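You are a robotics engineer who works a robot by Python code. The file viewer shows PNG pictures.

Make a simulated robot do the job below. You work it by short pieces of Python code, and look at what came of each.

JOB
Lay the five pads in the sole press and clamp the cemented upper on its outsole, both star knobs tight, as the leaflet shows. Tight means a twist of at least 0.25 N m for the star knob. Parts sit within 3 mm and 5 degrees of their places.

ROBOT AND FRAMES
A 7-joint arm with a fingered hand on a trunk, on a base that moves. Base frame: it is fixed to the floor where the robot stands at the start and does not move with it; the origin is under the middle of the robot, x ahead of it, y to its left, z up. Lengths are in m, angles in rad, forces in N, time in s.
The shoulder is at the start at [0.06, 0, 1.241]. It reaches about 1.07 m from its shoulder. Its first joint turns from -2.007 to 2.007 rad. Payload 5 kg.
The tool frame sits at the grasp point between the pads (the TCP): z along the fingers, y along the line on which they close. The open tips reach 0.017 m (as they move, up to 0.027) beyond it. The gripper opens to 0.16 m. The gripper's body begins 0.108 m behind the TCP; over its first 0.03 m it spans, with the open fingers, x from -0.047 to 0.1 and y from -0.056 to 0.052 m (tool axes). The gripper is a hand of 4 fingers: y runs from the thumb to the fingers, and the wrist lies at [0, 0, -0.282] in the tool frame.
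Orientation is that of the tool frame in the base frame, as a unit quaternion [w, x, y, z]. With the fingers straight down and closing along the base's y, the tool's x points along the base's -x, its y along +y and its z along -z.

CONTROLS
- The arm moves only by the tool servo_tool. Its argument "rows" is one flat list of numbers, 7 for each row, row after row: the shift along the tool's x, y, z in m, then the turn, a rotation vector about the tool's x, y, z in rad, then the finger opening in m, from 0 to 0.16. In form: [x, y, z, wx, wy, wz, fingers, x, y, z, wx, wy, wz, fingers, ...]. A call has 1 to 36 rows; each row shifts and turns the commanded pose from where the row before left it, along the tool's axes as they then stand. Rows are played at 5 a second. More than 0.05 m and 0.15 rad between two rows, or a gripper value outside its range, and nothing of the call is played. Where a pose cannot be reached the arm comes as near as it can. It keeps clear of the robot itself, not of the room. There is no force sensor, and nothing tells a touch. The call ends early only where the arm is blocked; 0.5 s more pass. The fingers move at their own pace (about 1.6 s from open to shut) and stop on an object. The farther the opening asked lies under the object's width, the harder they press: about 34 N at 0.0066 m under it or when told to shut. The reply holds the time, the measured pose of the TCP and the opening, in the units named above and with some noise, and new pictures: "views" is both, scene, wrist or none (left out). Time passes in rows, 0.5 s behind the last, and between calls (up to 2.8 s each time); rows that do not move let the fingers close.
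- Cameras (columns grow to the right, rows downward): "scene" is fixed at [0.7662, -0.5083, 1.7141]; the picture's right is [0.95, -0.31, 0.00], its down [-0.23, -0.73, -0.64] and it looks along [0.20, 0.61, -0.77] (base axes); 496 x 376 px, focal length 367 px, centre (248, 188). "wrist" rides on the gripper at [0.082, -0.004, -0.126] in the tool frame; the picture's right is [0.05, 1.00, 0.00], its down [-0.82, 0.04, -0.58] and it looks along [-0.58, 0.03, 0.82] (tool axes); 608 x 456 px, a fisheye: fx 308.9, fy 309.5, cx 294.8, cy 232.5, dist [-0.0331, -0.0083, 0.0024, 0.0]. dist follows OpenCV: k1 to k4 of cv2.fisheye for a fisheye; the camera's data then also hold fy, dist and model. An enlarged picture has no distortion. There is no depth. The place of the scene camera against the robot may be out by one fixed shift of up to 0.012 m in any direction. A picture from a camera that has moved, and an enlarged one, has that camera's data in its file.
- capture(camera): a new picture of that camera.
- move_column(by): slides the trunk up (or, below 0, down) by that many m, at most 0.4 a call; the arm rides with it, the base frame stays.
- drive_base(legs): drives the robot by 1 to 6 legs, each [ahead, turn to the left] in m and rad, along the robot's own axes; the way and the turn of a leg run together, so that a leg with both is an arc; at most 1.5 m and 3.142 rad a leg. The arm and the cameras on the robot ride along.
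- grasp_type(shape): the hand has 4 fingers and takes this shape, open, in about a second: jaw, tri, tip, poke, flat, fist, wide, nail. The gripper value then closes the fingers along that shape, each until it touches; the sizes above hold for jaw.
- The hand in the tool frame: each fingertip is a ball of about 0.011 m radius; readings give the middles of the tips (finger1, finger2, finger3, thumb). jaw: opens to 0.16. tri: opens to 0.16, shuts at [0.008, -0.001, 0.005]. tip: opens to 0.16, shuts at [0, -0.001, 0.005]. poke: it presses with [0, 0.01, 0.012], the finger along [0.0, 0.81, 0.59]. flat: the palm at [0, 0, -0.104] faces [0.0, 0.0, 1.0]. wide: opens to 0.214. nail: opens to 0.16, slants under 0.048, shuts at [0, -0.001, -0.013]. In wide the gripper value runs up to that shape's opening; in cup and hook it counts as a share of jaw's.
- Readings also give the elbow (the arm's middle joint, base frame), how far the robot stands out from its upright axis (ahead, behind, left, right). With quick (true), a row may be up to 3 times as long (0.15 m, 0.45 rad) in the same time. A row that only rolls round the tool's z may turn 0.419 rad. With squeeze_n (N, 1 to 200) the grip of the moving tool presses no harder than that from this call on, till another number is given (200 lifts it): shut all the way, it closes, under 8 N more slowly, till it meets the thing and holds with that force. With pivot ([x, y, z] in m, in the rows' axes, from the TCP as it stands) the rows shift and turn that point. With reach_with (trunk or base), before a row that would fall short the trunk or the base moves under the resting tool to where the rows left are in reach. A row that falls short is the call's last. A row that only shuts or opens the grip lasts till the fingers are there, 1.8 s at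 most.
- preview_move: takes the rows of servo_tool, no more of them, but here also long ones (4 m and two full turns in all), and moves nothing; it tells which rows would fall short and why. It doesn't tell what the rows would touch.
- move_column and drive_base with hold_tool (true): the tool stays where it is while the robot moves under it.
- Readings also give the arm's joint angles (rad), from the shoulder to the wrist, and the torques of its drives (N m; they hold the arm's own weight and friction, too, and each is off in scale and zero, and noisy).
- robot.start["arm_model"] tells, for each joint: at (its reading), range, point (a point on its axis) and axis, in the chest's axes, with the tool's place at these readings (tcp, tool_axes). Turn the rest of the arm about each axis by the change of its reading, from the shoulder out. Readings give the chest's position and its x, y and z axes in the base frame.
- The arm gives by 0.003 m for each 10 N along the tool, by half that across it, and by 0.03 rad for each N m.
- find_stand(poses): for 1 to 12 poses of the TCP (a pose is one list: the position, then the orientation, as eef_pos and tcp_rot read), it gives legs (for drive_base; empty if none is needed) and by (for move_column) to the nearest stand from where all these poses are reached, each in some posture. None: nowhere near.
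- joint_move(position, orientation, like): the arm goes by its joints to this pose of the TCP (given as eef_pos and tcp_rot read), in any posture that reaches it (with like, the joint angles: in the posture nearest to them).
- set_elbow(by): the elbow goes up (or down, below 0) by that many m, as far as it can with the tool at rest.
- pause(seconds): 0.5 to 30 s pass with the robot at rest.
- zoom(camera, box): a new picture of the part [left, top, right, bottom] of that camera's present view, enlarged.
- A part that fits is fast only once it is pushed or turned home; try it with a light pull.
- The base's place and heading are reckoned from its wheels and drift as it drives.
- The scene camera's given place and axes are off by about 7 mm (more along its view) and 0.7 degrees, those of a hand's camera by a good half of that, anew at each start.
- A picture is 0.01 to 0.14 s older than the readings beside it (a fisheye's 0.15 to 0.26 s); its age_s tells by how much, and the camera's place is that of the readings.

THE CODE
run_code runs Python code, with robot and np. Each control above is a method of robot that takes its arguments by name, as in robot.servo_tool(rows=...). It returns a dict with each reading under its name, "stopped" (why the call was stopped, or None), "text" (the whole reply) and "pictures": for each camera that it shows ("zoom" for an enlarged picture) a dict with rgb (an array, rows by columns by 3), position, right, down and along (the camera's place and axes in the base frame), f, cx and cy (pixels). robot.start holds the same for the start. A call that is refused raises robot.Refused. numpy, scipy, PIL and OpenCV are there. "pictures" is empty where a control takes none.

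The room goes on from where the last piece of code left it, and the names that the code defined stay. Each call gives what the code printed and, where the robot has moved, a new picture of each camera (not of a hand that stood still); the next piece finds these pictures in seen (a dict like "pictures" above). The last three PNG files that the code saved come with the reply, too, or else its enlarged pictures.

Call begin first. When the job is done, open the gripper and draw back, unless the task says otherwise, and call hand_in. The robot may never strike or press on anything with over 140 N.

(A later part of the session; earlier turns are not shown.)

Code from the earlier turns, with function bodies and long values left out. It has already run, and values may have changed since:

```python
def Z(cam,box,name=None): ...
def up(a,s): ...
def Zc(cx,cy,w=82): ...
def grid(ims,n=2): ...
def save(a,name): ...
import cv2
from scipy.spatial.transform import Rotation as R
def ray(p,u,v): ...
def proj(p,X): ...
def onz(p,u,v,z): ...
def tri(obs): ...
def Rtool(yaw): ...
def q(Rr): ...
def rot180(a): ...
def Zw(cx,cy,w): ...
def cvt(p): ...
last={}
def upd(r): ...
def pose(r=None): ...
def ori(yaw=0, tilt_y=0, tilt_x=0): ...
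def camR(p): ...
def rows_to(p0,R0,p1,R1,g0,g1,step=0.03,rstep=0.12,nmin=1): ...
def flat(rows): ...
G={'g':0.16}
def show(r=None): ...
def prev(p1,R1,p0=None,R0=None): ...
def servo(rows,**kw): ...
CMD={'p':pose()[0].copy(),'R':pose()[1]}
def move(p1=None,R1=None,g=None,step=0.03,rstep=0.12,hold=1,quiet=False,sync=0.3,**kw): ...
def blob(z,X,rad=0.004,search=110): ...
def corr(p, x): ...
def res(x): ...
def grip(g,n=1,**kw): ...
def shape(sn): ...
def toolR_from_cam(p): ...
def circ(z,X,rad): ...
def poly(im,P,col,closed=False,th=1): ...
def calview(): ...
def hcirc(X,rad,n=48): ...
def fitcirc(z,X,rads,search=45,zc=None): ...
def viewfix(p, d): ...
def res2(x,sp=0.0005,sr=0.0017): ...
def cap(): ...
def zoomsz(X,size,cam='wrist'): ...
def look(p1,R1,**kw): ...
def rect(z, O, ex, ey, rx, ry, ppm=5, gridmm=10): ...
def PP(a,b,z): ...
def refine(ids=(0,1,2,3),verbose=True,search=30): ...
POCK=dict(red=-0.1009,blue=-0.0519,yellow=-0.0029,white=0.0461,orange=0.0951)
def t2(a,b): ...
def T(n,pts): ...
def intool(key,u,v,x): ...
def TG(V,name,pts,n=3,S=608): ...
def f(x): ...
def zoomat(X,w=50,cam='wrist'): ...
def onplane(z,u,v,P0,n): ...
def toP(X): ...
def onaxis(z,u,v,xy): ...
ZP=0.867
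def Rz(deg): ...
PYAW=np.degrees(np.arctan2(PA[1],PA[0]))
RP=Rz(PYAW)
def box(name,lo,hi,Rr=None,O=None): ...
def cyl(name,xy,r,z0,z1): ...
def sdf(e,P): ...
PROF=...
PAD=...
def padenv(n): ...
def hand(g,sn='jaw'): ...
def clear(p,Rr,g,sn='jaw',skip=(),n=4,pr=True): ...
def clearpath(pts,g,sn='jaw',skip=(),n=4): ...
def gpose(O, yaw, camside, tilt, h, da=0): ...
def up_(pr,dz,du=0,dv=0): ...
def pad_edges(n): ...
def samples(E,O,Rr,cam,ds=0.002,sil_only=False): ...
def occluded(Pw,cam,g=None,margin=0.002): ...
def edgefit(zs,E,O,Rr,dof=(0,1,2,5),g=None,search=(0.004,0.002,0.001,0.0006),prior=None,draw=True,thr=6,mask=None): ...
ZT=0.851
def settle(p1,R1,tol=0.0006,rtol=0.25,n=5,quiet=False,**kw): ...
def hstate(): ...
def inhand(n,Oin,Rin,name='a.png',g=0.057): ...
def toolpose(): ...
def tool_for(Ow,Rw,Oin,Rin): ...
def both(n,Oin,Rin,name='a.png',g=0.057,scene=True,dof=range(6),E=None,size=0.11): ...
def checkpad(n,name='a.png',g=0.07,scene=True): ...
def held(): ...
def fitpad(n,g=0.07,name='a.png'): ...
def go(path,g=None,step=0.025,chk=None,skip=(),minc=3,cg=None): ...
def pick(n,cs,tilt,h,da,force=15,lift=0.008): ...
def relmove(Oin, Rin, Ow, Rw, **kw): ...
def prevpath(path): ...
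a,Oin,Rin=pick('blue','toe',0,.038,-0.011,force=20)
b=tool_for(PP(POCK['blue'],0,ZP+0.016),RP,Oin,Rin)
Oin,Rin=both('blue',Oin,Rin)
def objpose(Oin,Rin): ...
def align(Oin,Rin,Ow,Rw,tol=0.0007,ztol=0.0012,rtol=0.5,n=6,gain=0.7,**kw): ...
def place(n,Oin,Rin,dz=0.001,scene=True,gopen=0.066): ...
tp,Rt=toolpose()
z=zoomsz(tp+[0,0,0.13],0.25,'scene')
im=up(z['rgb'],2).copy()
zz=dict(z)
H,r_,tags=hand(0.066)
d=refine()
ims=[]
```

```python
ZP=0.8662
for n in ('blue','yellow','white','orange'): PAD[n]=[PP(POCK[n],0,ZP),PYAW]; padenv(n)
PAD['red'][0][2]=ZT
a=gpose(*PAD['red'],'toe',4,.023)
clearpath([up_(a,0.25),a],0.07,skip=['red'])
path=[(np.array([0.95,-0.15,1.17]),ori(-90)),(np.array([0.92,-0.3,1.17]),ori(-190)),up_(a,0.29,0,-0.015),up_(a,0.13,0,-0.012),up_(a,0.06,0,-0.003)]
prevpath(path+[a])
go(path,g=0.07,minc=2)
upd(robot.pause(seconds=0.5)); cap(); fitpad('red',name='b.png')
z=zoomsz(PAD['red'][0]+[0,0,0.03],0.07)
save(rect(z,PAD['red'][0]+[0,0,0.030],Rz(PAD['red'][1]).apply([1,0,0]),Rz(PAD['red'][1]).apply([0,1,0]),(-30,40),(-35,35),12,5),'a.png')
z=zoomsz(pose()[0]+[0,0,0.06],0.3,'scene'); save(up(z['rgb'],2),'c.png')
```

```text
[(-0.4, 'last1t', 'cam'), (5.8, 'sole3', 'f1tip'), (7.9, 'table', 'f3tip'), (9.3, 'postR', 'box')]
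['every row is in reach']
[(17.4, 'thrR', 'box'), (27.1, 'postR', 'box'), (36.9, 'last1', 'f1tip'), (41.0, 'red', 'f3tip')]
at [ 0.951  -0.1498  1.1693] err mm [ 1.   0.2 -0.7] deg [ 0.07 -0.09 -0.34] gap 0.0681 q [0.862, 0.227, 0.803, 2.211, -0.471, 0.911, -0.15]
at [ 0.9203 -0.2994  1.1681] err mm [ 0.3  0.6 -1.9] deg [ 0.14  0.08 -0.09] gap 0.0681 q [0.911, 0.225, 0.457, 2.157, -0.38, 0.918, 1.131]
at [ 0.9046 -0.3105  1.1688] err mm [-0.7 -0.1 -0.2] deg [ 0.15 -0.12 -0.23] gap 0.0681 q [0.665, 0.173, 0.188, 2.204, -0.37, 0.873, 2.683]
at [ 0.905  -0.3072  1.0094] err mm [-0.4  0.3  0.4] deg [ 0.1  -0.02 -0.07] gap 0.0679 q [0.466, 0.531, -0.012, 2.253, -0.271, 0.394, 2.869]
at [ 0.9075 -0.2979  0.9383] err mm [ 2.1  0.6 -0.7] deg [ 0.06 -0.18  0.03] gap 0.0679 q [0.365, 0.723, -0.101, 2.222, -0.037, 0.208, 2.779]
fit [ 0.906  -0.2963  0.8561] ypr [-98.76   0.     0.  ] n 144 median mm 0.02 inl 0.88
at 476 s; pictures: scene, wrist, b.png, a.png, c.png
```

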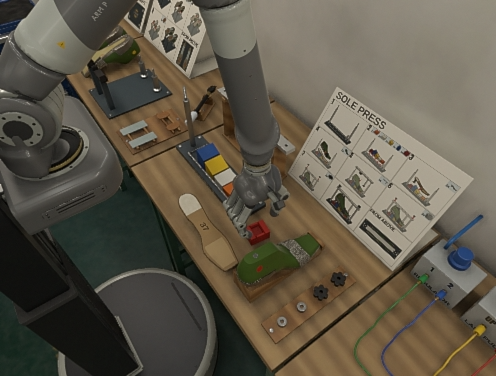

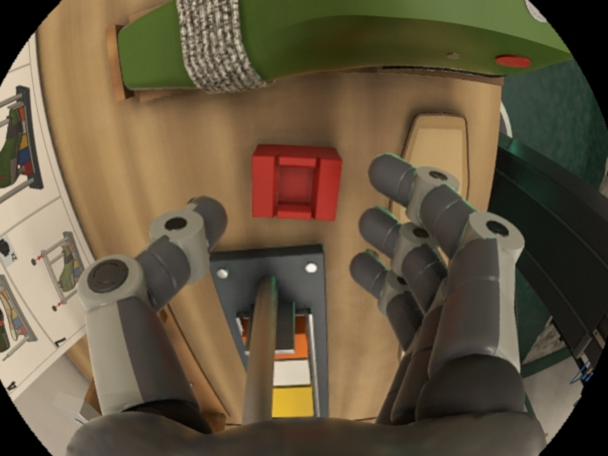

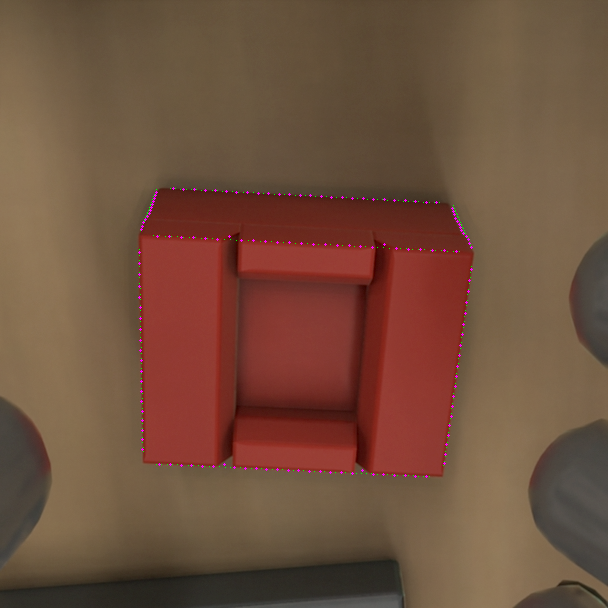

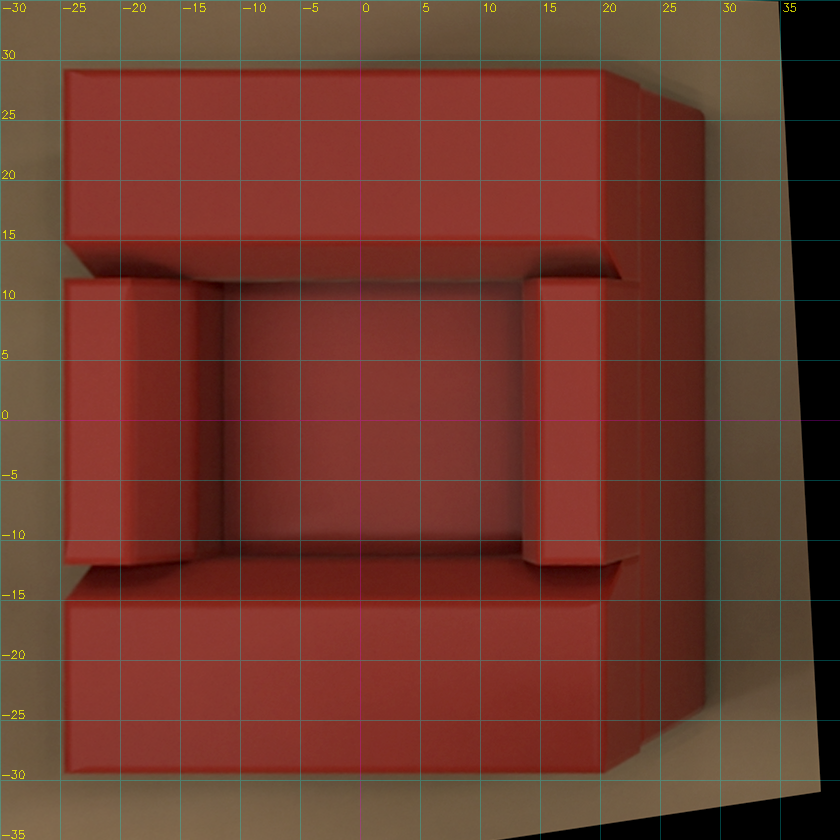

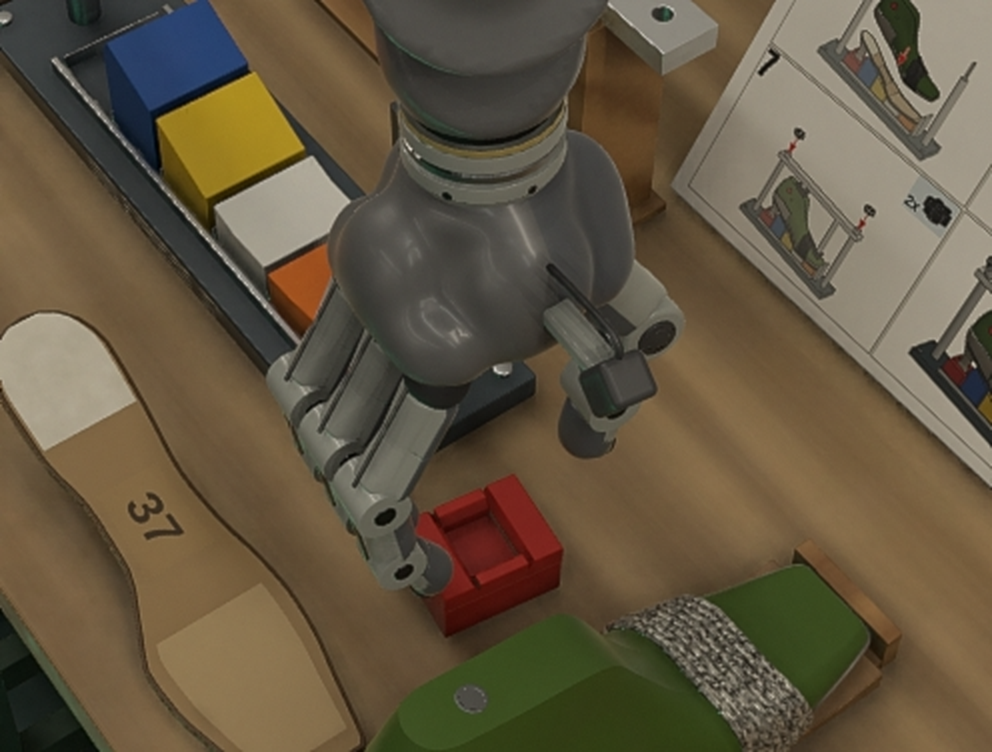

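```python
zs=[zoomsz(PAD['red'][0]+[0,0,0.02],0.1),zoomsz(PAD['red'][0]+[0,0,0.02],0.09,'scene')]; zs[1]['wr']=1
for Hh in (0.030,0.031,0.032,0.033,0.034):
    PROF['red']=[(-.022,Hh),(.022,Hh)]; print(Hh,end=' ')
    O,Rr,ims=edgefit(zs,pad_edges('red'),PAD['red'][0],Rz(PAD['red'][1]),dof=(0,1,2,5),g=0.07,search=(0.002,0.001))
```

```text
0.03 fit [ 0.9059 -0.295   0.8513] ypr [-98.82   0.     0.  ] n 262 median mm 0.35 inl 0.44
0.031 fit [ 0.9059 -0.2948  0.8501] ypr [-98.86   0.     0.  ] n 269 median mm 0.39 inl 0.42
0.032 fit [ 0.9059 -0.2947  0.8491] ypr [-99.01   0.     0.  ] n 275 median mm 0.35 inl 0.47
0.033 fit [ 0.9058 -0.2947  0.8487] ypr [-99.25   0.     0.  ] n 276 median mm 0.44 inl 0.43
0.034 fit [ 0.9056 -0.2947  0.8486] ypr [-99.12   0.     0.  ] n 279 median mm 0.32 inl 0.47
at 476 s; pictures: 833_zoom.png, 834_zoom.png
```

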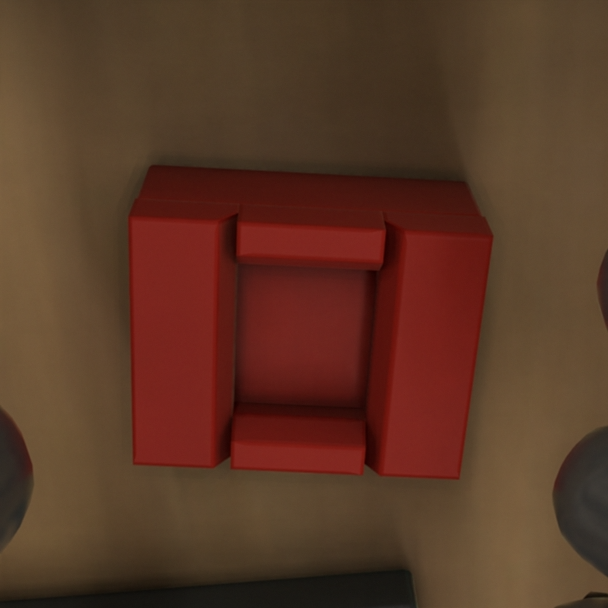

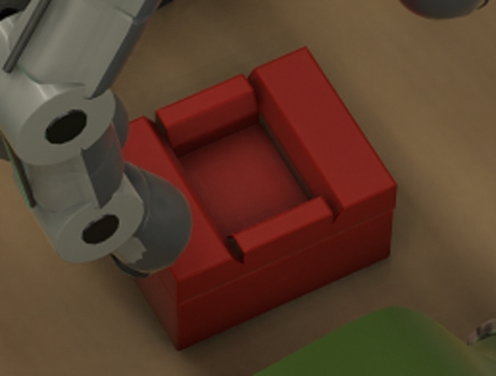

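```python
PROF['red']=[(-.022,.030),(.022,.030)]
_pe=pad_edges
def pad_edges(n):
    E=_pe(n)
    if n=='red':
        fx=lambda p:p*np.array([1+.0005/.022,1+.0005/.0285,1]) if p[2]>0.02 else p
        E=[(fx(a_),fx(b_),n1,n2) for a_,b_,n1,n2 in E]
    return E
O,Rr,ims=edgefit(zs,pad_edges('red'),PAD['red'][0],Rz(PAD['red'][1]),dof=(0,1,2,5),g=0.07,search=(0.002,0.001))
PAD['red']=[np.array([O[0],O[1],ZT]),Rr.as_euler('ZYX',degrees=True)[0]]; padenv('red')
a,Oin,Rin=pick('red','toe',4,.023,0,force=15)
```

```text
fit [ 0.9058 -0.2946  0.8505] ypr [-99.   0.   0.] n 275 median mm 0.27 inl 0.51
at [ 0.9056 -0.2961  0.9092] err mm [-0.2 -1.8  0.2] deg [ 0.06 -0.18  0.43] gap 0.0679 q [0.34, 0.801, -0.119, 2.201, 0.126, 0.143, 2.667]
settled 1 err mm [0.  1.9 0.6] deg [-0.19  0.2  -0.16]
at [ 0.9065 -0.2934  0.8792] err mm [0.7 0.9 0.2] deg [-0.15  0.35 -0.16] gap 0.0679 q [0.332, 0.88, -0.115, 2.169, 0.161, 0.094, 2.683]
settled 2 err mm [ 0.5  0.2 -0.7] deg [ 0.15 -0.13 -0.07]
gap 0.0427 tips [[0.0305, 0.036, 0.006], [0.0008, 0.039, 0.0059], [-0.03, 0.0049, 0.0038], [0.0002, -0.0374, 0.0042]] tq [0.65, -28.37, -1.47, -3.46, -0.23, 0.01, -0.17]
at [ 0.9064 -0.2945  0.8872] err mm [ 0.5 -0.2  0.2] deg [ 0.15 -0.13 -0.07] gap 0.0419 q [0.347, 0.859, -0.108, 2.18, 0.159, 0.103, 2.669]
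fit [ 0.9038 -0.2954  0.8609] ypr [-97.66  -1.73   1.06] n 129 median mm 0.03 inl 0.95
in hand [ 0.576  -0.2461 23.8298] moved mm [ 3.5  0.5 -2.9] deg [ 1.24  1.85 -1.25]
gap 0.0419 tips [[0.0305, 0.036, 0.006], [0.0008, 0.039, 0.0059], [-0.0298, 0.0054, 0.0052], [0.0002, -0.0374, 0.0042]] tq [0.29, -27.84, -1.84, -3.78, -0.18, -0.26, -0.15]
at 488 s; pictures: scene, wrist, a.png
```

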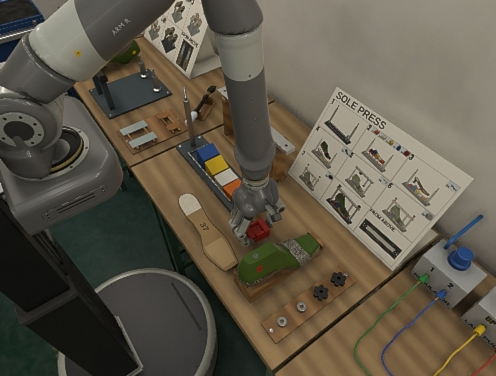

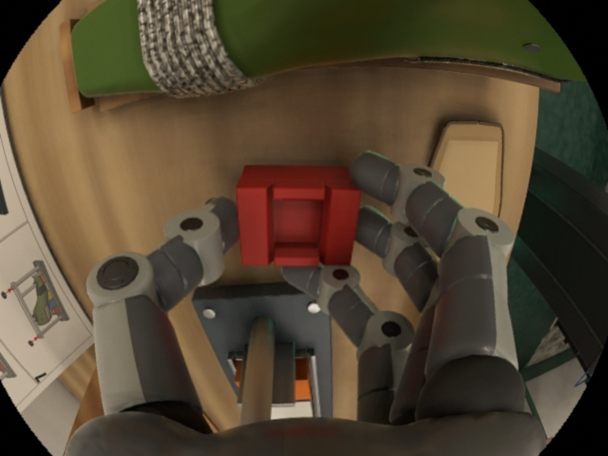

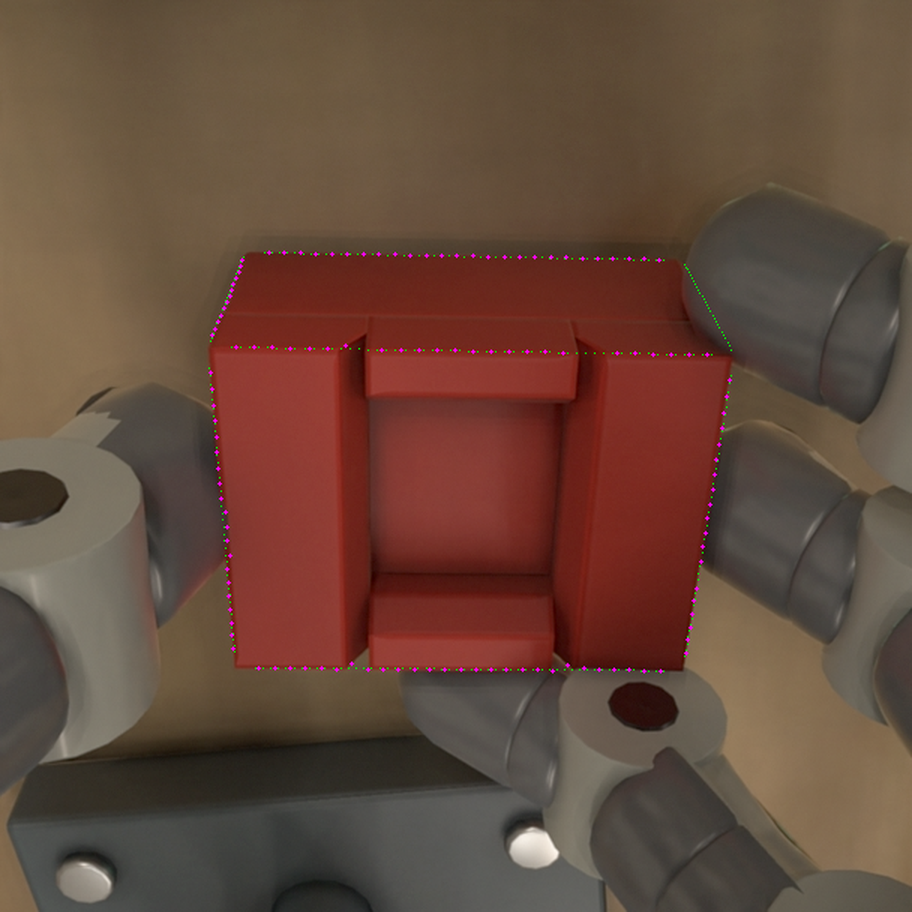

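```python
STG=np.array([0.825,0.03,ZT])
b=tool_for(STG+[0,0,0.012],RP,Oin,Rin)
path=[up_(a,0.06,0,-0.003),up_(a,0.13,0,-0.012),up_(a,0.29,0,-0.015),(np.array([0.92,-0.28,1.17]),ori(-180)),(np.array([0.93,-0.12,1.17]),ori(-80)),(np.array([0.9,0.0,1.17]),ori(10)),(np.array([0.86,0.02,1.15]),b[1]),up_(b,0.1),b]
prevpath(path)
go(path,step=0.02,chk=held,cg=0.056,minc=1)
Oin,Rin=both('red',Oin,Rin); hstate()
```

```text
['every row is in reach']
[(1.1, 'blue', 'th'), (6.8, 'last1t', 'cam'), (8.2, 'postR', 'box'), (13.2, 'thrR', 'box')]
at [ 0.905  -0.2991  0.9387] err mm [-0.9 -1.8 -0.3] deg [0.03 0.08 0.42] gap 0.0416 q [0.307, 0.721, -0.157, 2.227, 0.136, 0.211, 2.621]
at [ 0.9062 -0.3072  1.0084] err mm [ 0.4 -0.9 -0.6] deg [0.03 0.08 0.42] gap 0.0416 q [0.251, 0.541, -0.246, 2.255, 0.073, 0.393, 2.564]
at [ 0.9056 -0.3054  1.17  ] err mm [-0.2  3.9  1. ] deg [-0.22  0.05  0.26] gap 0.0419 q [0.086, 0.178, -0.415, 2.208, -0.223, 0.867, 2.56]
at [ 0.919  -0.2794  1.1708] err mm [-1.   0.6  0.8] deg [-0.19  0.26  0.06] gap 0.0419 q [0.269, 0.18, -0.187, 2.187, -0.199, 0.909, 0.841]
at [ 0.9327 -0.1189  1.1695] err mm [ 2.7  1.1 -0.5] deg [-0.25 -0.06 -0.01] gap 0.0419 q [0.157, 0.113, 0.119, 2.274, -0.255, 0.878, -0.435]
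at [0.9004 0.0011 1.1694] err mm [ 0.4  1.1 -0.6] deg [-0.12 -0.11 -0.12] gap 0.042 q [0.052, 0.077, 0.353, 2.323, -0.272, 0.867, -1.648]
at [0.86   0.0215 1.1481] err mm [ 0.   1.5 -1.9] deg [-0.24 -0.26  0.14] gap 0.042 q [0.056, 0.073, 0.469, 2.407, -0.312, 0.815, -2.841]
at [0.8265 0.0299 0.9872] err mm [ 1.3 -1.6  0.4] deg [-0.22 -0.11 -0.18] gap 0.0421 q [-0.279, 0.513, 0.199, 2.503, -0.703, 0.241, -2.086]
at [0.8231 0.0316 0.8862] err mm [-2.   0.1 -0.6] deg [-0.22 -0.11 -0.18] gap 0.0421 q [-0.597, 0.84, -0.113, 2.41, -0.675, -0.105, -1.868]
fit [0.8204 0.0315 0.8599] ypr [-89.96   0.02  -2.65] n 264 median mm 0.26 inl 0.55
in hand [ 0.2061 -0.2107 24.2319] moved mm [-0.4  0.   0.4] deg [-2.65 -0.18 -0.64]
press frame mm [ -79.612  -118.1386  859.9174] ypr [ 0.4   0.02 -2.65]
gap 0.0421 tips [[0.0305, 0.0336, 0.0062], [0.0001, 0.0372, 0.0057], [-0.0295, 0.0075, 0.0067], [0.0001, -0.038, 0.0041]] tq [0.0, -24.39, -1.65, -1.25, -0.15, -0.07, -0.03]
at 511 s; pictures: scene, wrist, a.png
```

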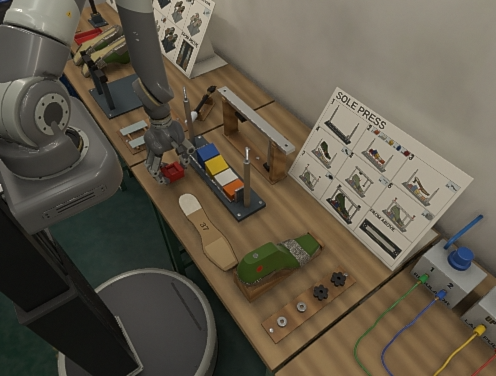

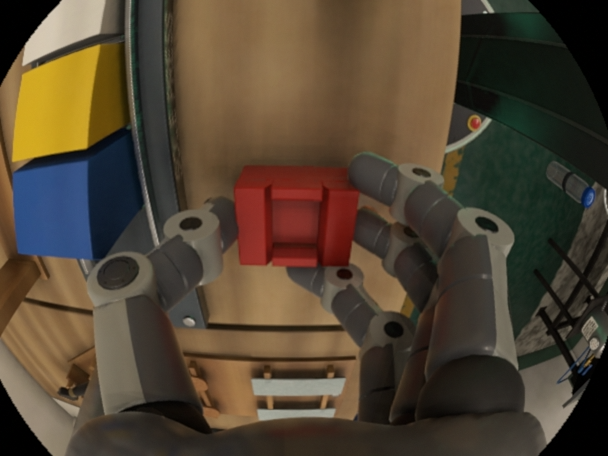

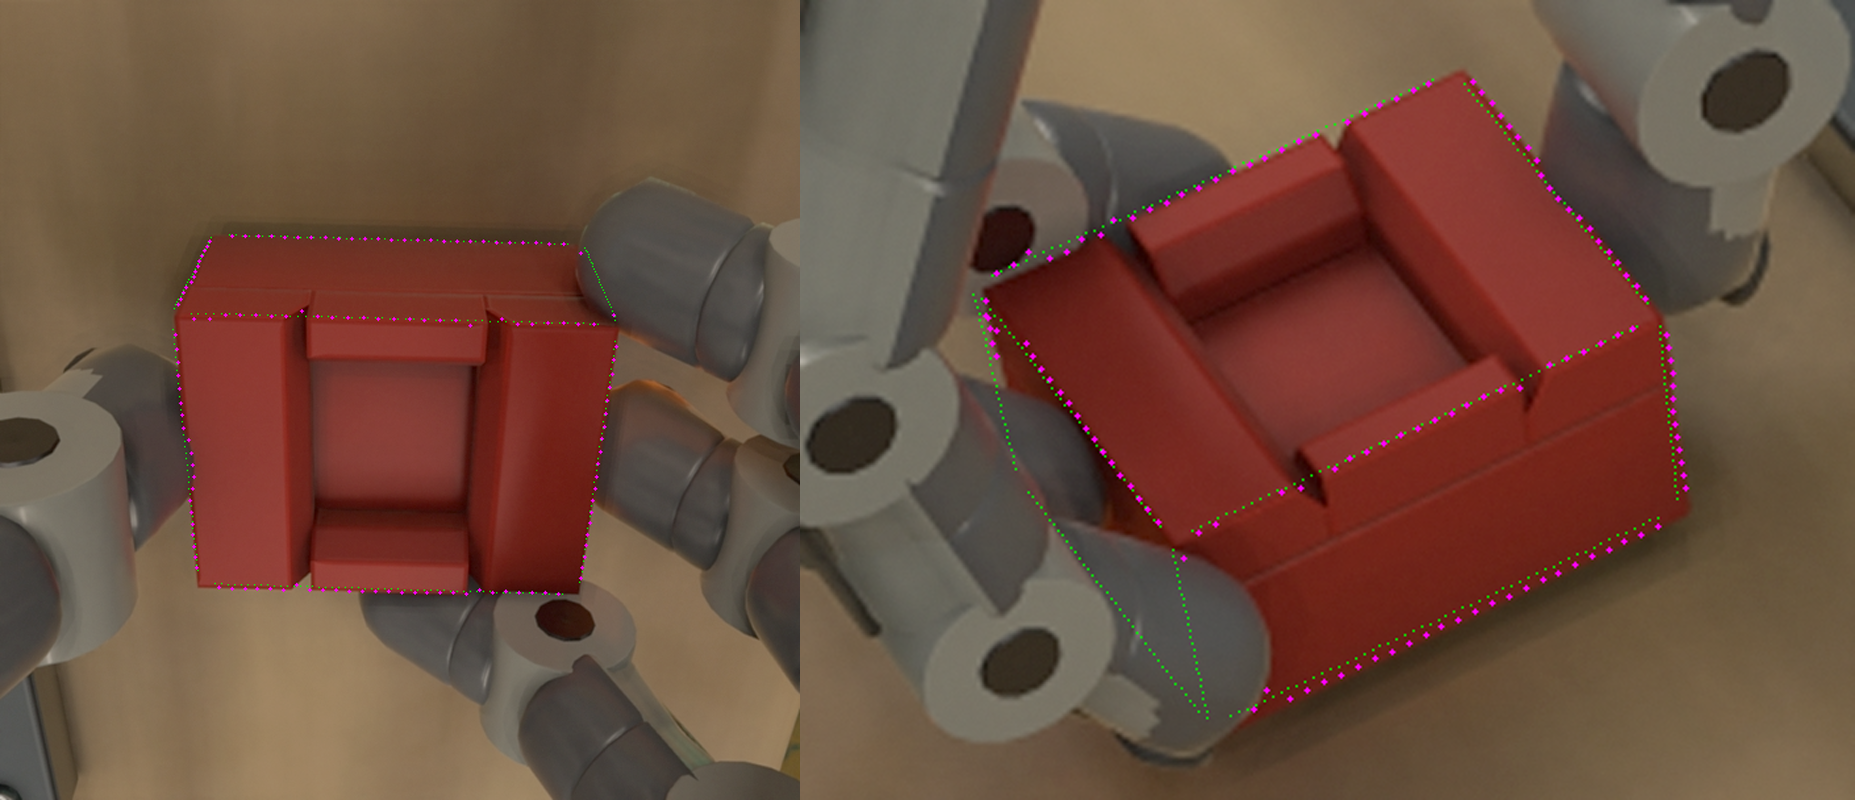

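```python
move(CMD['p']+[-0.012,0,0],step=0.006)
move(CMD['p']+[0,0,-0.0085],step=0.002,sync=0,hold=2); hstate()
O,Rr=objpose(Oin,Rin); print(O)
grip(0.07); upd(robot.pause(seconds=1.5)); hstate()
move(CMD['p']+[0,0,0.04],step=0.01); move(CMD['p']+[0,0,0.07],step=0.02)
PAD['red']=[np.array([O[0],O[1],ZT]),Rr.as_euler('ZYX',degrees=True)[0]]; padenv('red')
shape('tip'); grip(0.07); upd(robot.pause(seconds=1.0))
a=gpose(*PAD['red'],'toe',-14,.022)
bb=gpose(PP(POCK['red'],0,ZP),PYAW,'toe',-14,.022); clearpath([up_(bb,0.06,0,-0.004),up_(bb,0.03),bb],0.066,'tip',skip=['red'],n=6)
clearpath([up_(a,0.08),a],0.07,'tip',skip=['red'],n=6)
prevpath([up_(a,0.08),a,up_(a,0.1),up_(bb,0.08),bb])
go([up_(a,0.06)]); upd(robot.pause(seconds=0.5)); cap(); fitpad('red',name='b.png')
```

```text
at [0.8143 0.031  0.8858] err mm [ 1.8 -0.5 -0.8] deg [-0.15 -0.07 -0.13] gap 0.0421 q [-0.639, 0.843, -0.134, 2.433, -0.648, -0.14, -1.854]
at [0.8129 0.0331 0.8778] err mm [-0.2  1.8 -0.1] deg [0.02 0.18 0.16] gap 0.0428 q [-0.62, 0.866, -0.117, 2.421, -0.536, -0.147, -1.969]
gap 0.0428 tips [[0.0299, 0.0345, 0.006], [0.0004, 0.0386, 0.0052], [-0.03, 0.0032, 0.0036], [0.0004, -0.0364, 0.0038]] tq [-0.07, -22.47, -2.06, -0.21, -0.1, 0.23, -0.14]
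[0.8109 0.031  0.8527]
gap 0.071 tips [[0.03, 0.0468, 0.0064], [0.0005, 0.0466, 0.0057], [-0.03, 0.0458, 0.0063], [0.0003, -0.0474, 0.0047]] tq [0.48, -23.38, -1.3, -0.33, -0.15, -0.05, -0.15]
at [0.8131 0.0318 0.9179] err mm [0.  0.5 0. ] deg [0.23 0.47 0.06] gap 0.071 q [-0.543, 0.73, -0.054, 2.471, -0.607, -0.031, -1.988]
at [0.8128 0.0312 0.9879] err mm [-0.3 -0.3  0. ] deg [0.13 0.17 0.04] gap 0.0709 q [-0.314, 0.497, 0.178, 2.531, -0.654, 0.216, -2.103]
[(2.8, 'rail-', 'f2tip'), (3.7, 'rail+', 'thtip'), (9.2, 'plate', 'f2tip'), (17.7, 'blue', 'th'), (19.2, 'postL', 'box'), (24.2, 'table', 'f2tip')]
[(9.0, 'table', 'f2tip'), (12.3, 'blue', 'th'), (16.8, 'plate', 'thtip'), (26.5, 'rail-', 'th'), (35.7, 'yellow', 'th'), (42.3, 'sole1', 'cam')]
['would fall short: row 1, 3 (row 1: joint 4 at its end (1 is at the shoulder); short by 0.019 m and 0.175 rad; another posture of the arm reaches the last pose; with reach_with the robot looks for a place from which the rows are in reach)']
[(35.8, 'blue', 'th'), (42.9, 'red', 'f2tip'), (60.4, 'rail-', 'thtip'), (60.5, 'plate', 'thtip')]
at [0.813  0.0313 0.962 ] err mm [ 2.1  1.5 24.1] deg [-8.02  1.03 -0.93] gap 0.0696 q [-0.19, 0.581, 0.176, 2.559, -0.679, -0.016, -2.112]
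fit [0.8092 0.0311 0.8526] ypr [-88.52   0.     0.  ] n 144 median mm 0.02 inl 0.9
at 526 s; pictures: scene, wrist, b.png
```

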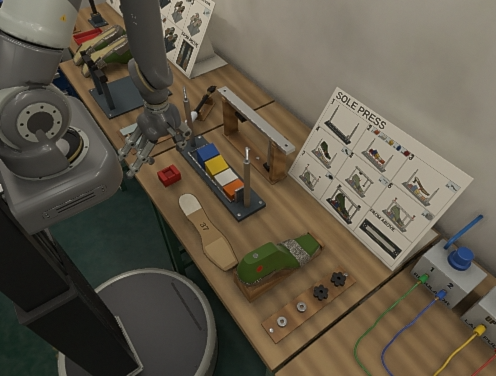

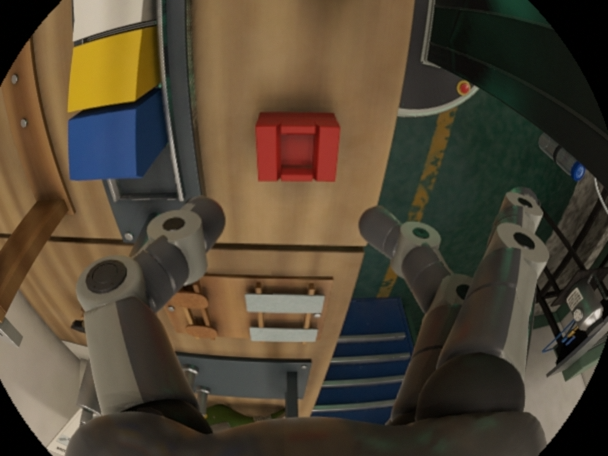

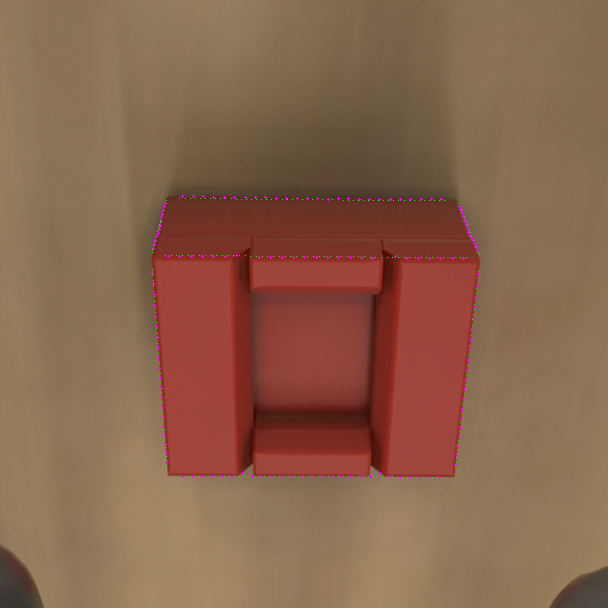

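```python
print(last['text'][:300])
r=upd(robot.move_column(by=0.045,hold_tool=True)); show(); print(r['trunk travel left (down, up)'])
servo([[0]*6+[G['g']]]*2); show()
CMD['p'],CMD['R']=pose()
_mv=move
def move(p1=None,R1=None,tolp=0.008,**kw):
    p1=CMD['p'].copy() if p1 is None else np.array(p1,float); R1=CMD['R'] if R1 is None else R1
    r=_mv(p1,R1,**kw)
    p,Rr=pose()
    if np.linalg.norm(p-p1)>tolp or (Rr*R1.inv()).magnitude()>0.04:
        print(r['text'][:400]); CMD['p'],CMD['R']=p,Rr; raise RuntimeError('fell short')
    return r
a=gpose(*PAD['red'],'toe',-14,.022)
prevpath([up_(a,0.05),a,up_(a,0.06),up_(bb,0.06,-0.05),up_(bb,0.06),bb])
move(*up_(a,0.05),step=0.01)
```

```text
time_s: 525.6
eef_pos: [0.7633, 0.281, 0.9621]
tcp_rot: [-0.024, 0.803, -0.593, -0.047]
finger_gap: 0.0696
shape: tip
fingertips: [[0.0292, 0.1209, -0.0119], [-0.0001, 0.0443, 0.0065], [-0.0301, 0.125, -0.0147], [0.0001, -0.0479, 0.0041]]
joint angles: [-0.188, 0.583, 0.176, 2.559, -0.679, -0.016, -
t 527.1 p [0.8143 0.0312 0.9606] ypr [89.12 -5.99  1.15] gap 0.0696 q [-0.36, 0.735, 0.007, 2.513, -0.625, -0.187, -2.058] stop None
[-0.985, 0.005]
t 527.5 p [0.8141 0.0312 0.9609] ypr [89.05 -5.99  1.15] gap 0.0696 q [-0.36, 0.735, 0.007, 2.513, -0.623, -0.187, -2.058] stop None
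['every row is in reach']
at [0.8091 0.03   0.929 ] err mm [-0.2  0.   1.1] deg [-0.34 -0.24  0.27] gap 0.0696 q [-0.288, 0.876, -0.04, 2.508, -0.621, -0.459, -2.094]
at 529 s; pictures: scene, wrist
```

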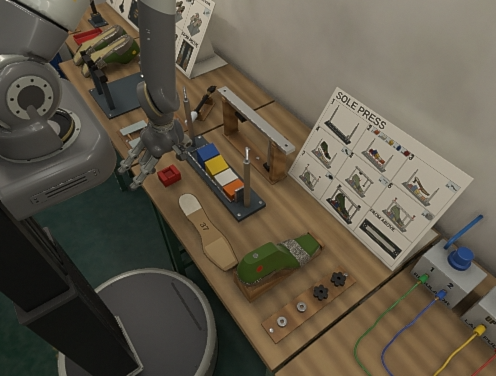

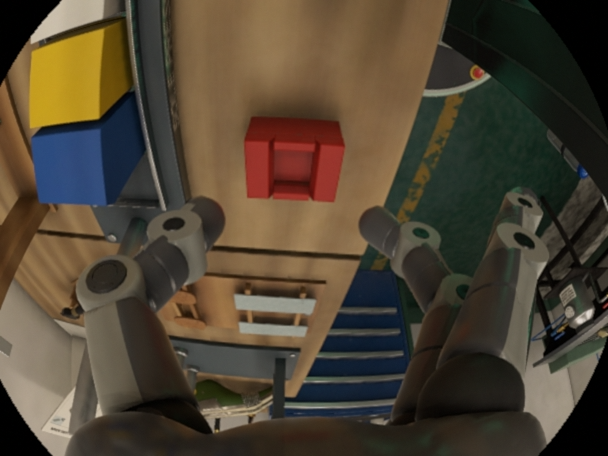

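```python
upd(robot.pause(seconds=0.5)); cap(); fitpad('red',name=None)
a,Oin,Rin=pick('red','toe',-14,.022,0,force=18)
held()
b=tool_for(PP(POCK['red'],0,ZP+0.016),RP,Oin,Rin)
path=[up_(a,0.06,0.0,0.0),up_(b,0.05,-0.06,0.006),up_(b,0.05,0,0.004),up_(b,0.01,0,0.002)]
prevpath(path)
go(path,step=0.015,chk=held,cg=0.056,minc=3)
Oin,Rin=both('red',Oin,Rin,'b.png',scene=False); hstate()
```

```text
fit [0.8087 0.0296 0.854 ] ypr [-88.55   0.     0.  ] n 142 median mm 0.03 inl 0.8
at [0.8081 0.0256 0.9081] err mm [-0.6 -2.8  0.2] deg [-0.34 -0.24  0.29] gap 0.0696 q [-0.305, 0.949, -0.061, 2.475, -0.579, -0.51, -2.108]
settled 1 err mm [ 1.2 -0.5 -0.1] deg [-0.05  0.19 -0.23]
at [0.8087 0.0289 0.8768] err mm [ 0.   0.5 -1.1] deg [-0.05  0.19 -0.23] gap 0.0696 q [-0.307, 1.044, -0.063, 2.419, -0.539, -0.55, -2.119]
settled 2 err mm [ 0.9  0.2 -0.1] deg [ 0.32 -0.12 -0.18]
gap 0.053 tips [[0.0303, 0.0948, 0.0046], [-0.0002, 0.0348, 0.0062], [-0.0296, 0.0955, 0.0046], [0.0009, -0.0388, 0.0042]] tq [0.16, -24.22, -0.53, 1.6, -0.31, -0.63, -0.16]
at [0.8109 0.0284 0.8865] err mm [2.2 0.  0.6] deg [ 0.32 -0.11 -0.27] gap 0.053 q [-0.302, 1.018, -0.061, 2.435, -0.552, -0.548, -2.114]
fit [0.8098 0.0303 0.8617] ypr [-88.78  -1.44   0.56] n 142 median mm 0.08 inl 0.78
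in hand [ 4.715  -1.8828 21.4405] moved mm [-1.3 -0.5 -2.7] deg [0.63 1.41 0.11]
gap 0.053 tips [[0.0303, 0.0948, 0.0046], [-0.0002, 0.0348, 0.0062], [-0.0296, 0.0955, 0.0046], [0.0009, -0.0388, 0.0042]] tq [-0.08, -24.05, -0.6, 1.46, -0.21, -0.62, -0.14]
['every row is in reach']
[(15.2, 'blue', 'th'), (17.2, 'table', 'f2tip'), (21.6, 'rail+', 'thtip'), (21.9, 'rail-', 'f2tip')]
at [0.8093 0.0282 0.9368] err mm [ 0.6 -0.2 -1.1] deg [0.18 0.03 0.16] gap 0.053 q [-0.264, 0.846, -0.033, 2.52, -0.667, -0.447, -2.073]
at [0.8773 0.0579 0.9543] err mm [0.5 1.1 0.2] deg [-0.05 -0.31  0.2 ] gap 0.0529 q [-0.023, 0.806, 0.22, 2.368, -0.979, -0.15, -1.916]
at [0.9369 0.0568 0.9552] err mm [0.  2.  1.1] deg [ 0.32 -0.02  0.08] gap 0.0529 q [0.291, 0.92, 0.518, 2.204, -1.059, 0.175, -2.135]
at [0.9364 0.053  0.9139] err mm [-0.5  0.2 -0.2] deg [ 0.32 -0.02  0.08] gap 0.0529 q [0.185, 0.991, 0.387, 2.157, -1.073, 0.058, -2.063]
fit [0.9355 0.0558 0.8909] ypr [-90.44   3.1   -0.13] n 94 median mm 0.01 inl 0.95
in hand [ 4.6    -1.7308 21.6905] moved mm [-0.1  0.2  0.2] deg [-0.11 -2.98  0.14]
press frame mm [-104.6257   -3.1804  890.9274] ypr [-0.07  3.1  -0.13]
gap 0.0529 tips [[0.0303, 0.0948, 0.0046], [-0.0002, 0.0348, 0.0062], [-0.0296, 0.0955, 0.0046], [0.0009, -0.0388, 0.0042]] tq [0.39, -27.93, 5.88, -2.93, -0.16, -0.7, -0.13]
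at 548 s; pictures: scene, wrist, a.png, b.png
```

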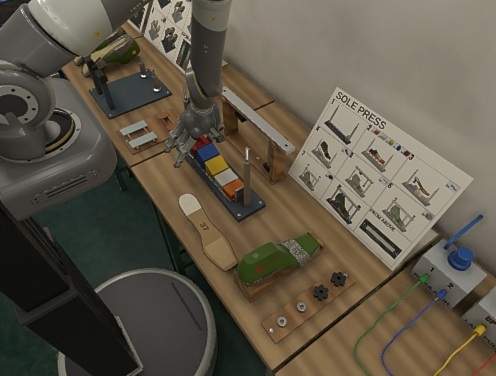

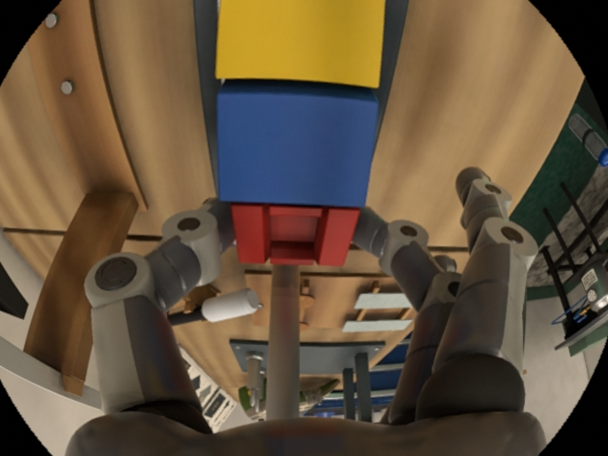

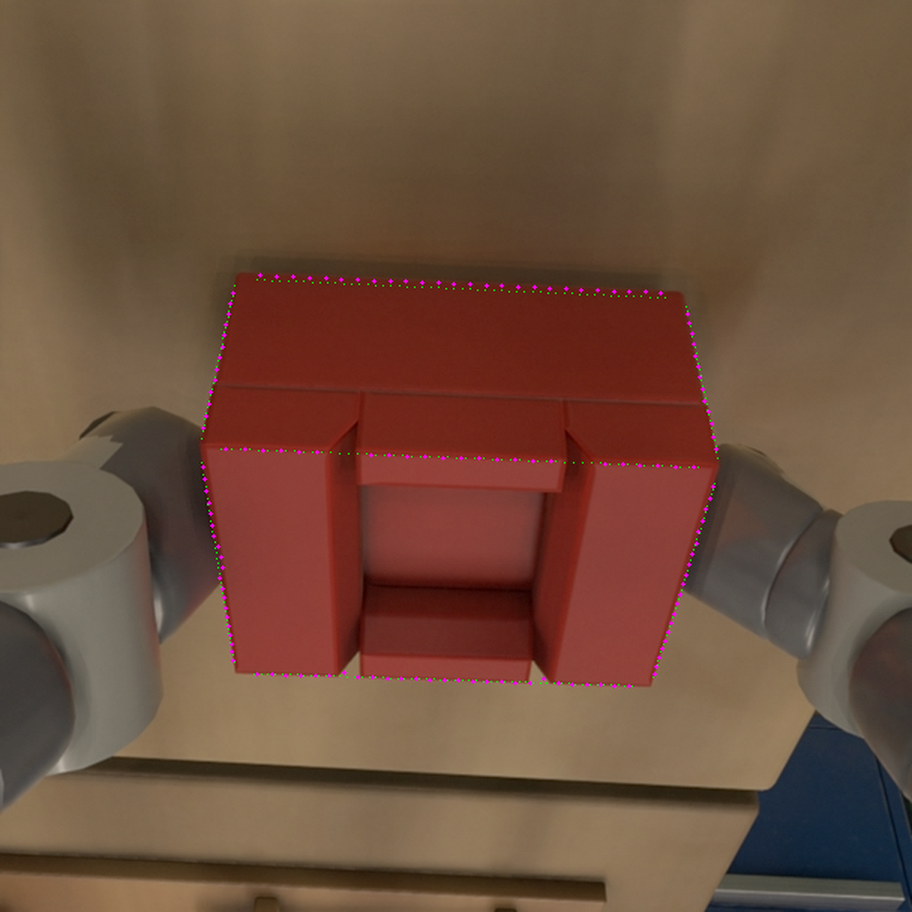

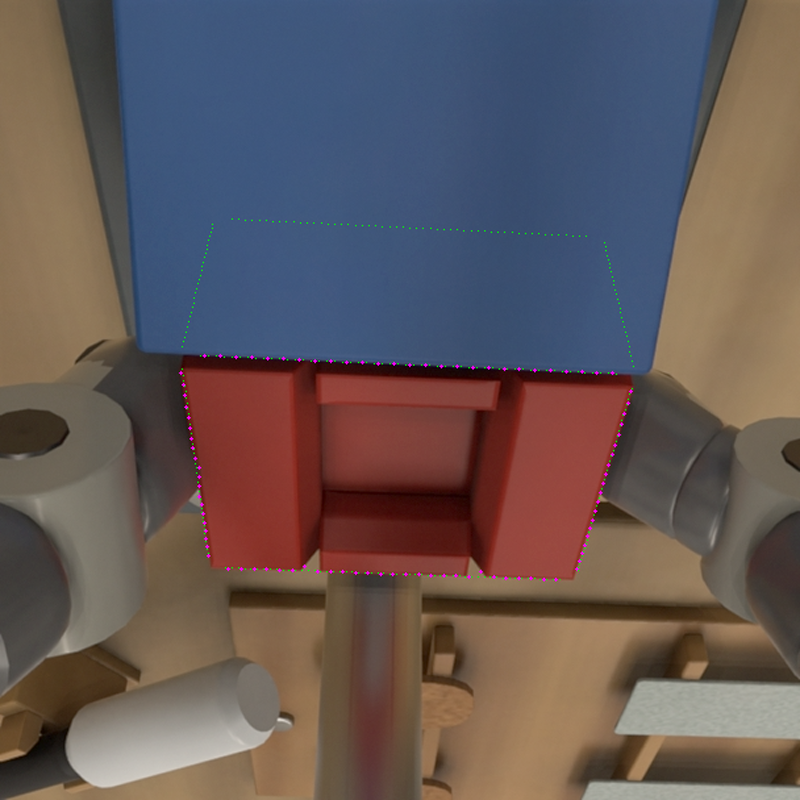

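```python
move(CMD['p']+[0,0,0.045],step=0.015)
Rin=R.from_rotvec(np.radians([0.11,2.98,-0.14]))*Rin
upd(robot.pause(seconds=0.5)); tp,Rt=toolpose(); O0=tp+Rt.apply(Oin); R0=Rt*Rin
zs=[zoomsz(O0+[0,0,0.015],0.1),zoomsz(O0+[0,0,0.015],0.08,'scene')]; zs[1]['wr']=1
def red_edges(Hh,ra,rb):
    PROF['red']=[(-.022,Hh),(.022,Hh)]
    fx=lambda p:p*np.array([1+ra/.022,1+rb/.0285,1]) if p[2]>0.02 else p
    return [(fx(a_),fx(b_),n1,n2) for a_,b_,n1,n2 in _pe('red')]
for Hh in (0.030,0.031,0.032,0.033):
    print(Hh,end=' '); O,Rr,ims=edgefit(zs,red_edges(Hh,.00025,.0005),O0-[0,0,Hh-0.03],R0,dof=range(6),g=0.057,search=(0.002,0.001))
    print('   wrist only',end=' '); edgefit(zs[:1],red_edges(Hh,.00025,.0005),O0-[0,0,Hh-0.03],R0,dof=range(6),g=0.057,search=(0.002,0.001))
    if Hh==0.032: save(np.hstack([cv2.resize(im,(int(im.shape[1]*800/im.shape[0]),800),interpolation=cv2.INTER_CUBIC) for im in ims]),'a.png')
```

```text
at [0.9366 0.0496 0.9599] err mm [-0.2 -3.3  0.8] deg [ 0.22 -0.02  0.05] gap 0.0529 q [0.318, 0.915, 0.536, 2.215, -1.073, 0.187, -2.14]
0.03 fit [0.9362 0.0521 0.9338] ypr [-91.46  -1.78   0.36] n 252 median mm 0.21 inl 0.58
   wrist only fit [0.9359 0.0526 0.9363] ypr [-90.26   0.61   0.1 ] n 142 median mm 0.07 inl 0.77
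0.031 fit [0.9355 0.0528 0.9339] ypr [-90.68   0.32  -0.21] n 260 median mm 0.29 inl 0.53
   wrist only fit [0.936  0.0525 0.9353] ypr [-90.28   0.57   0.15] n 142 median mm 0.08 inl 0.82
0.032 fit [0.9355 0.0536 0.9332] ypr [-90.45   1.43  -0.31] n 264 median mm 0.19 inl 0.67
   wrist only fit [0.9359 0.0526 0.9343] ypr [-90.39   0.63   0.12] n 144 median mm 0.06 inl 0.87
0.033 fit [0.9357 0.054  0.9325] ypr [-90.46   1.82   0.08] n 262 median mm 0.15 inl 0.65
   wrist only fit [0.9359 0.0526 0.9333] ypr [-90.32   0.61   0.09] n 144 median mm 0.05 inl 0.92
at 549 s; pictures: scene, wrist, a.png
```

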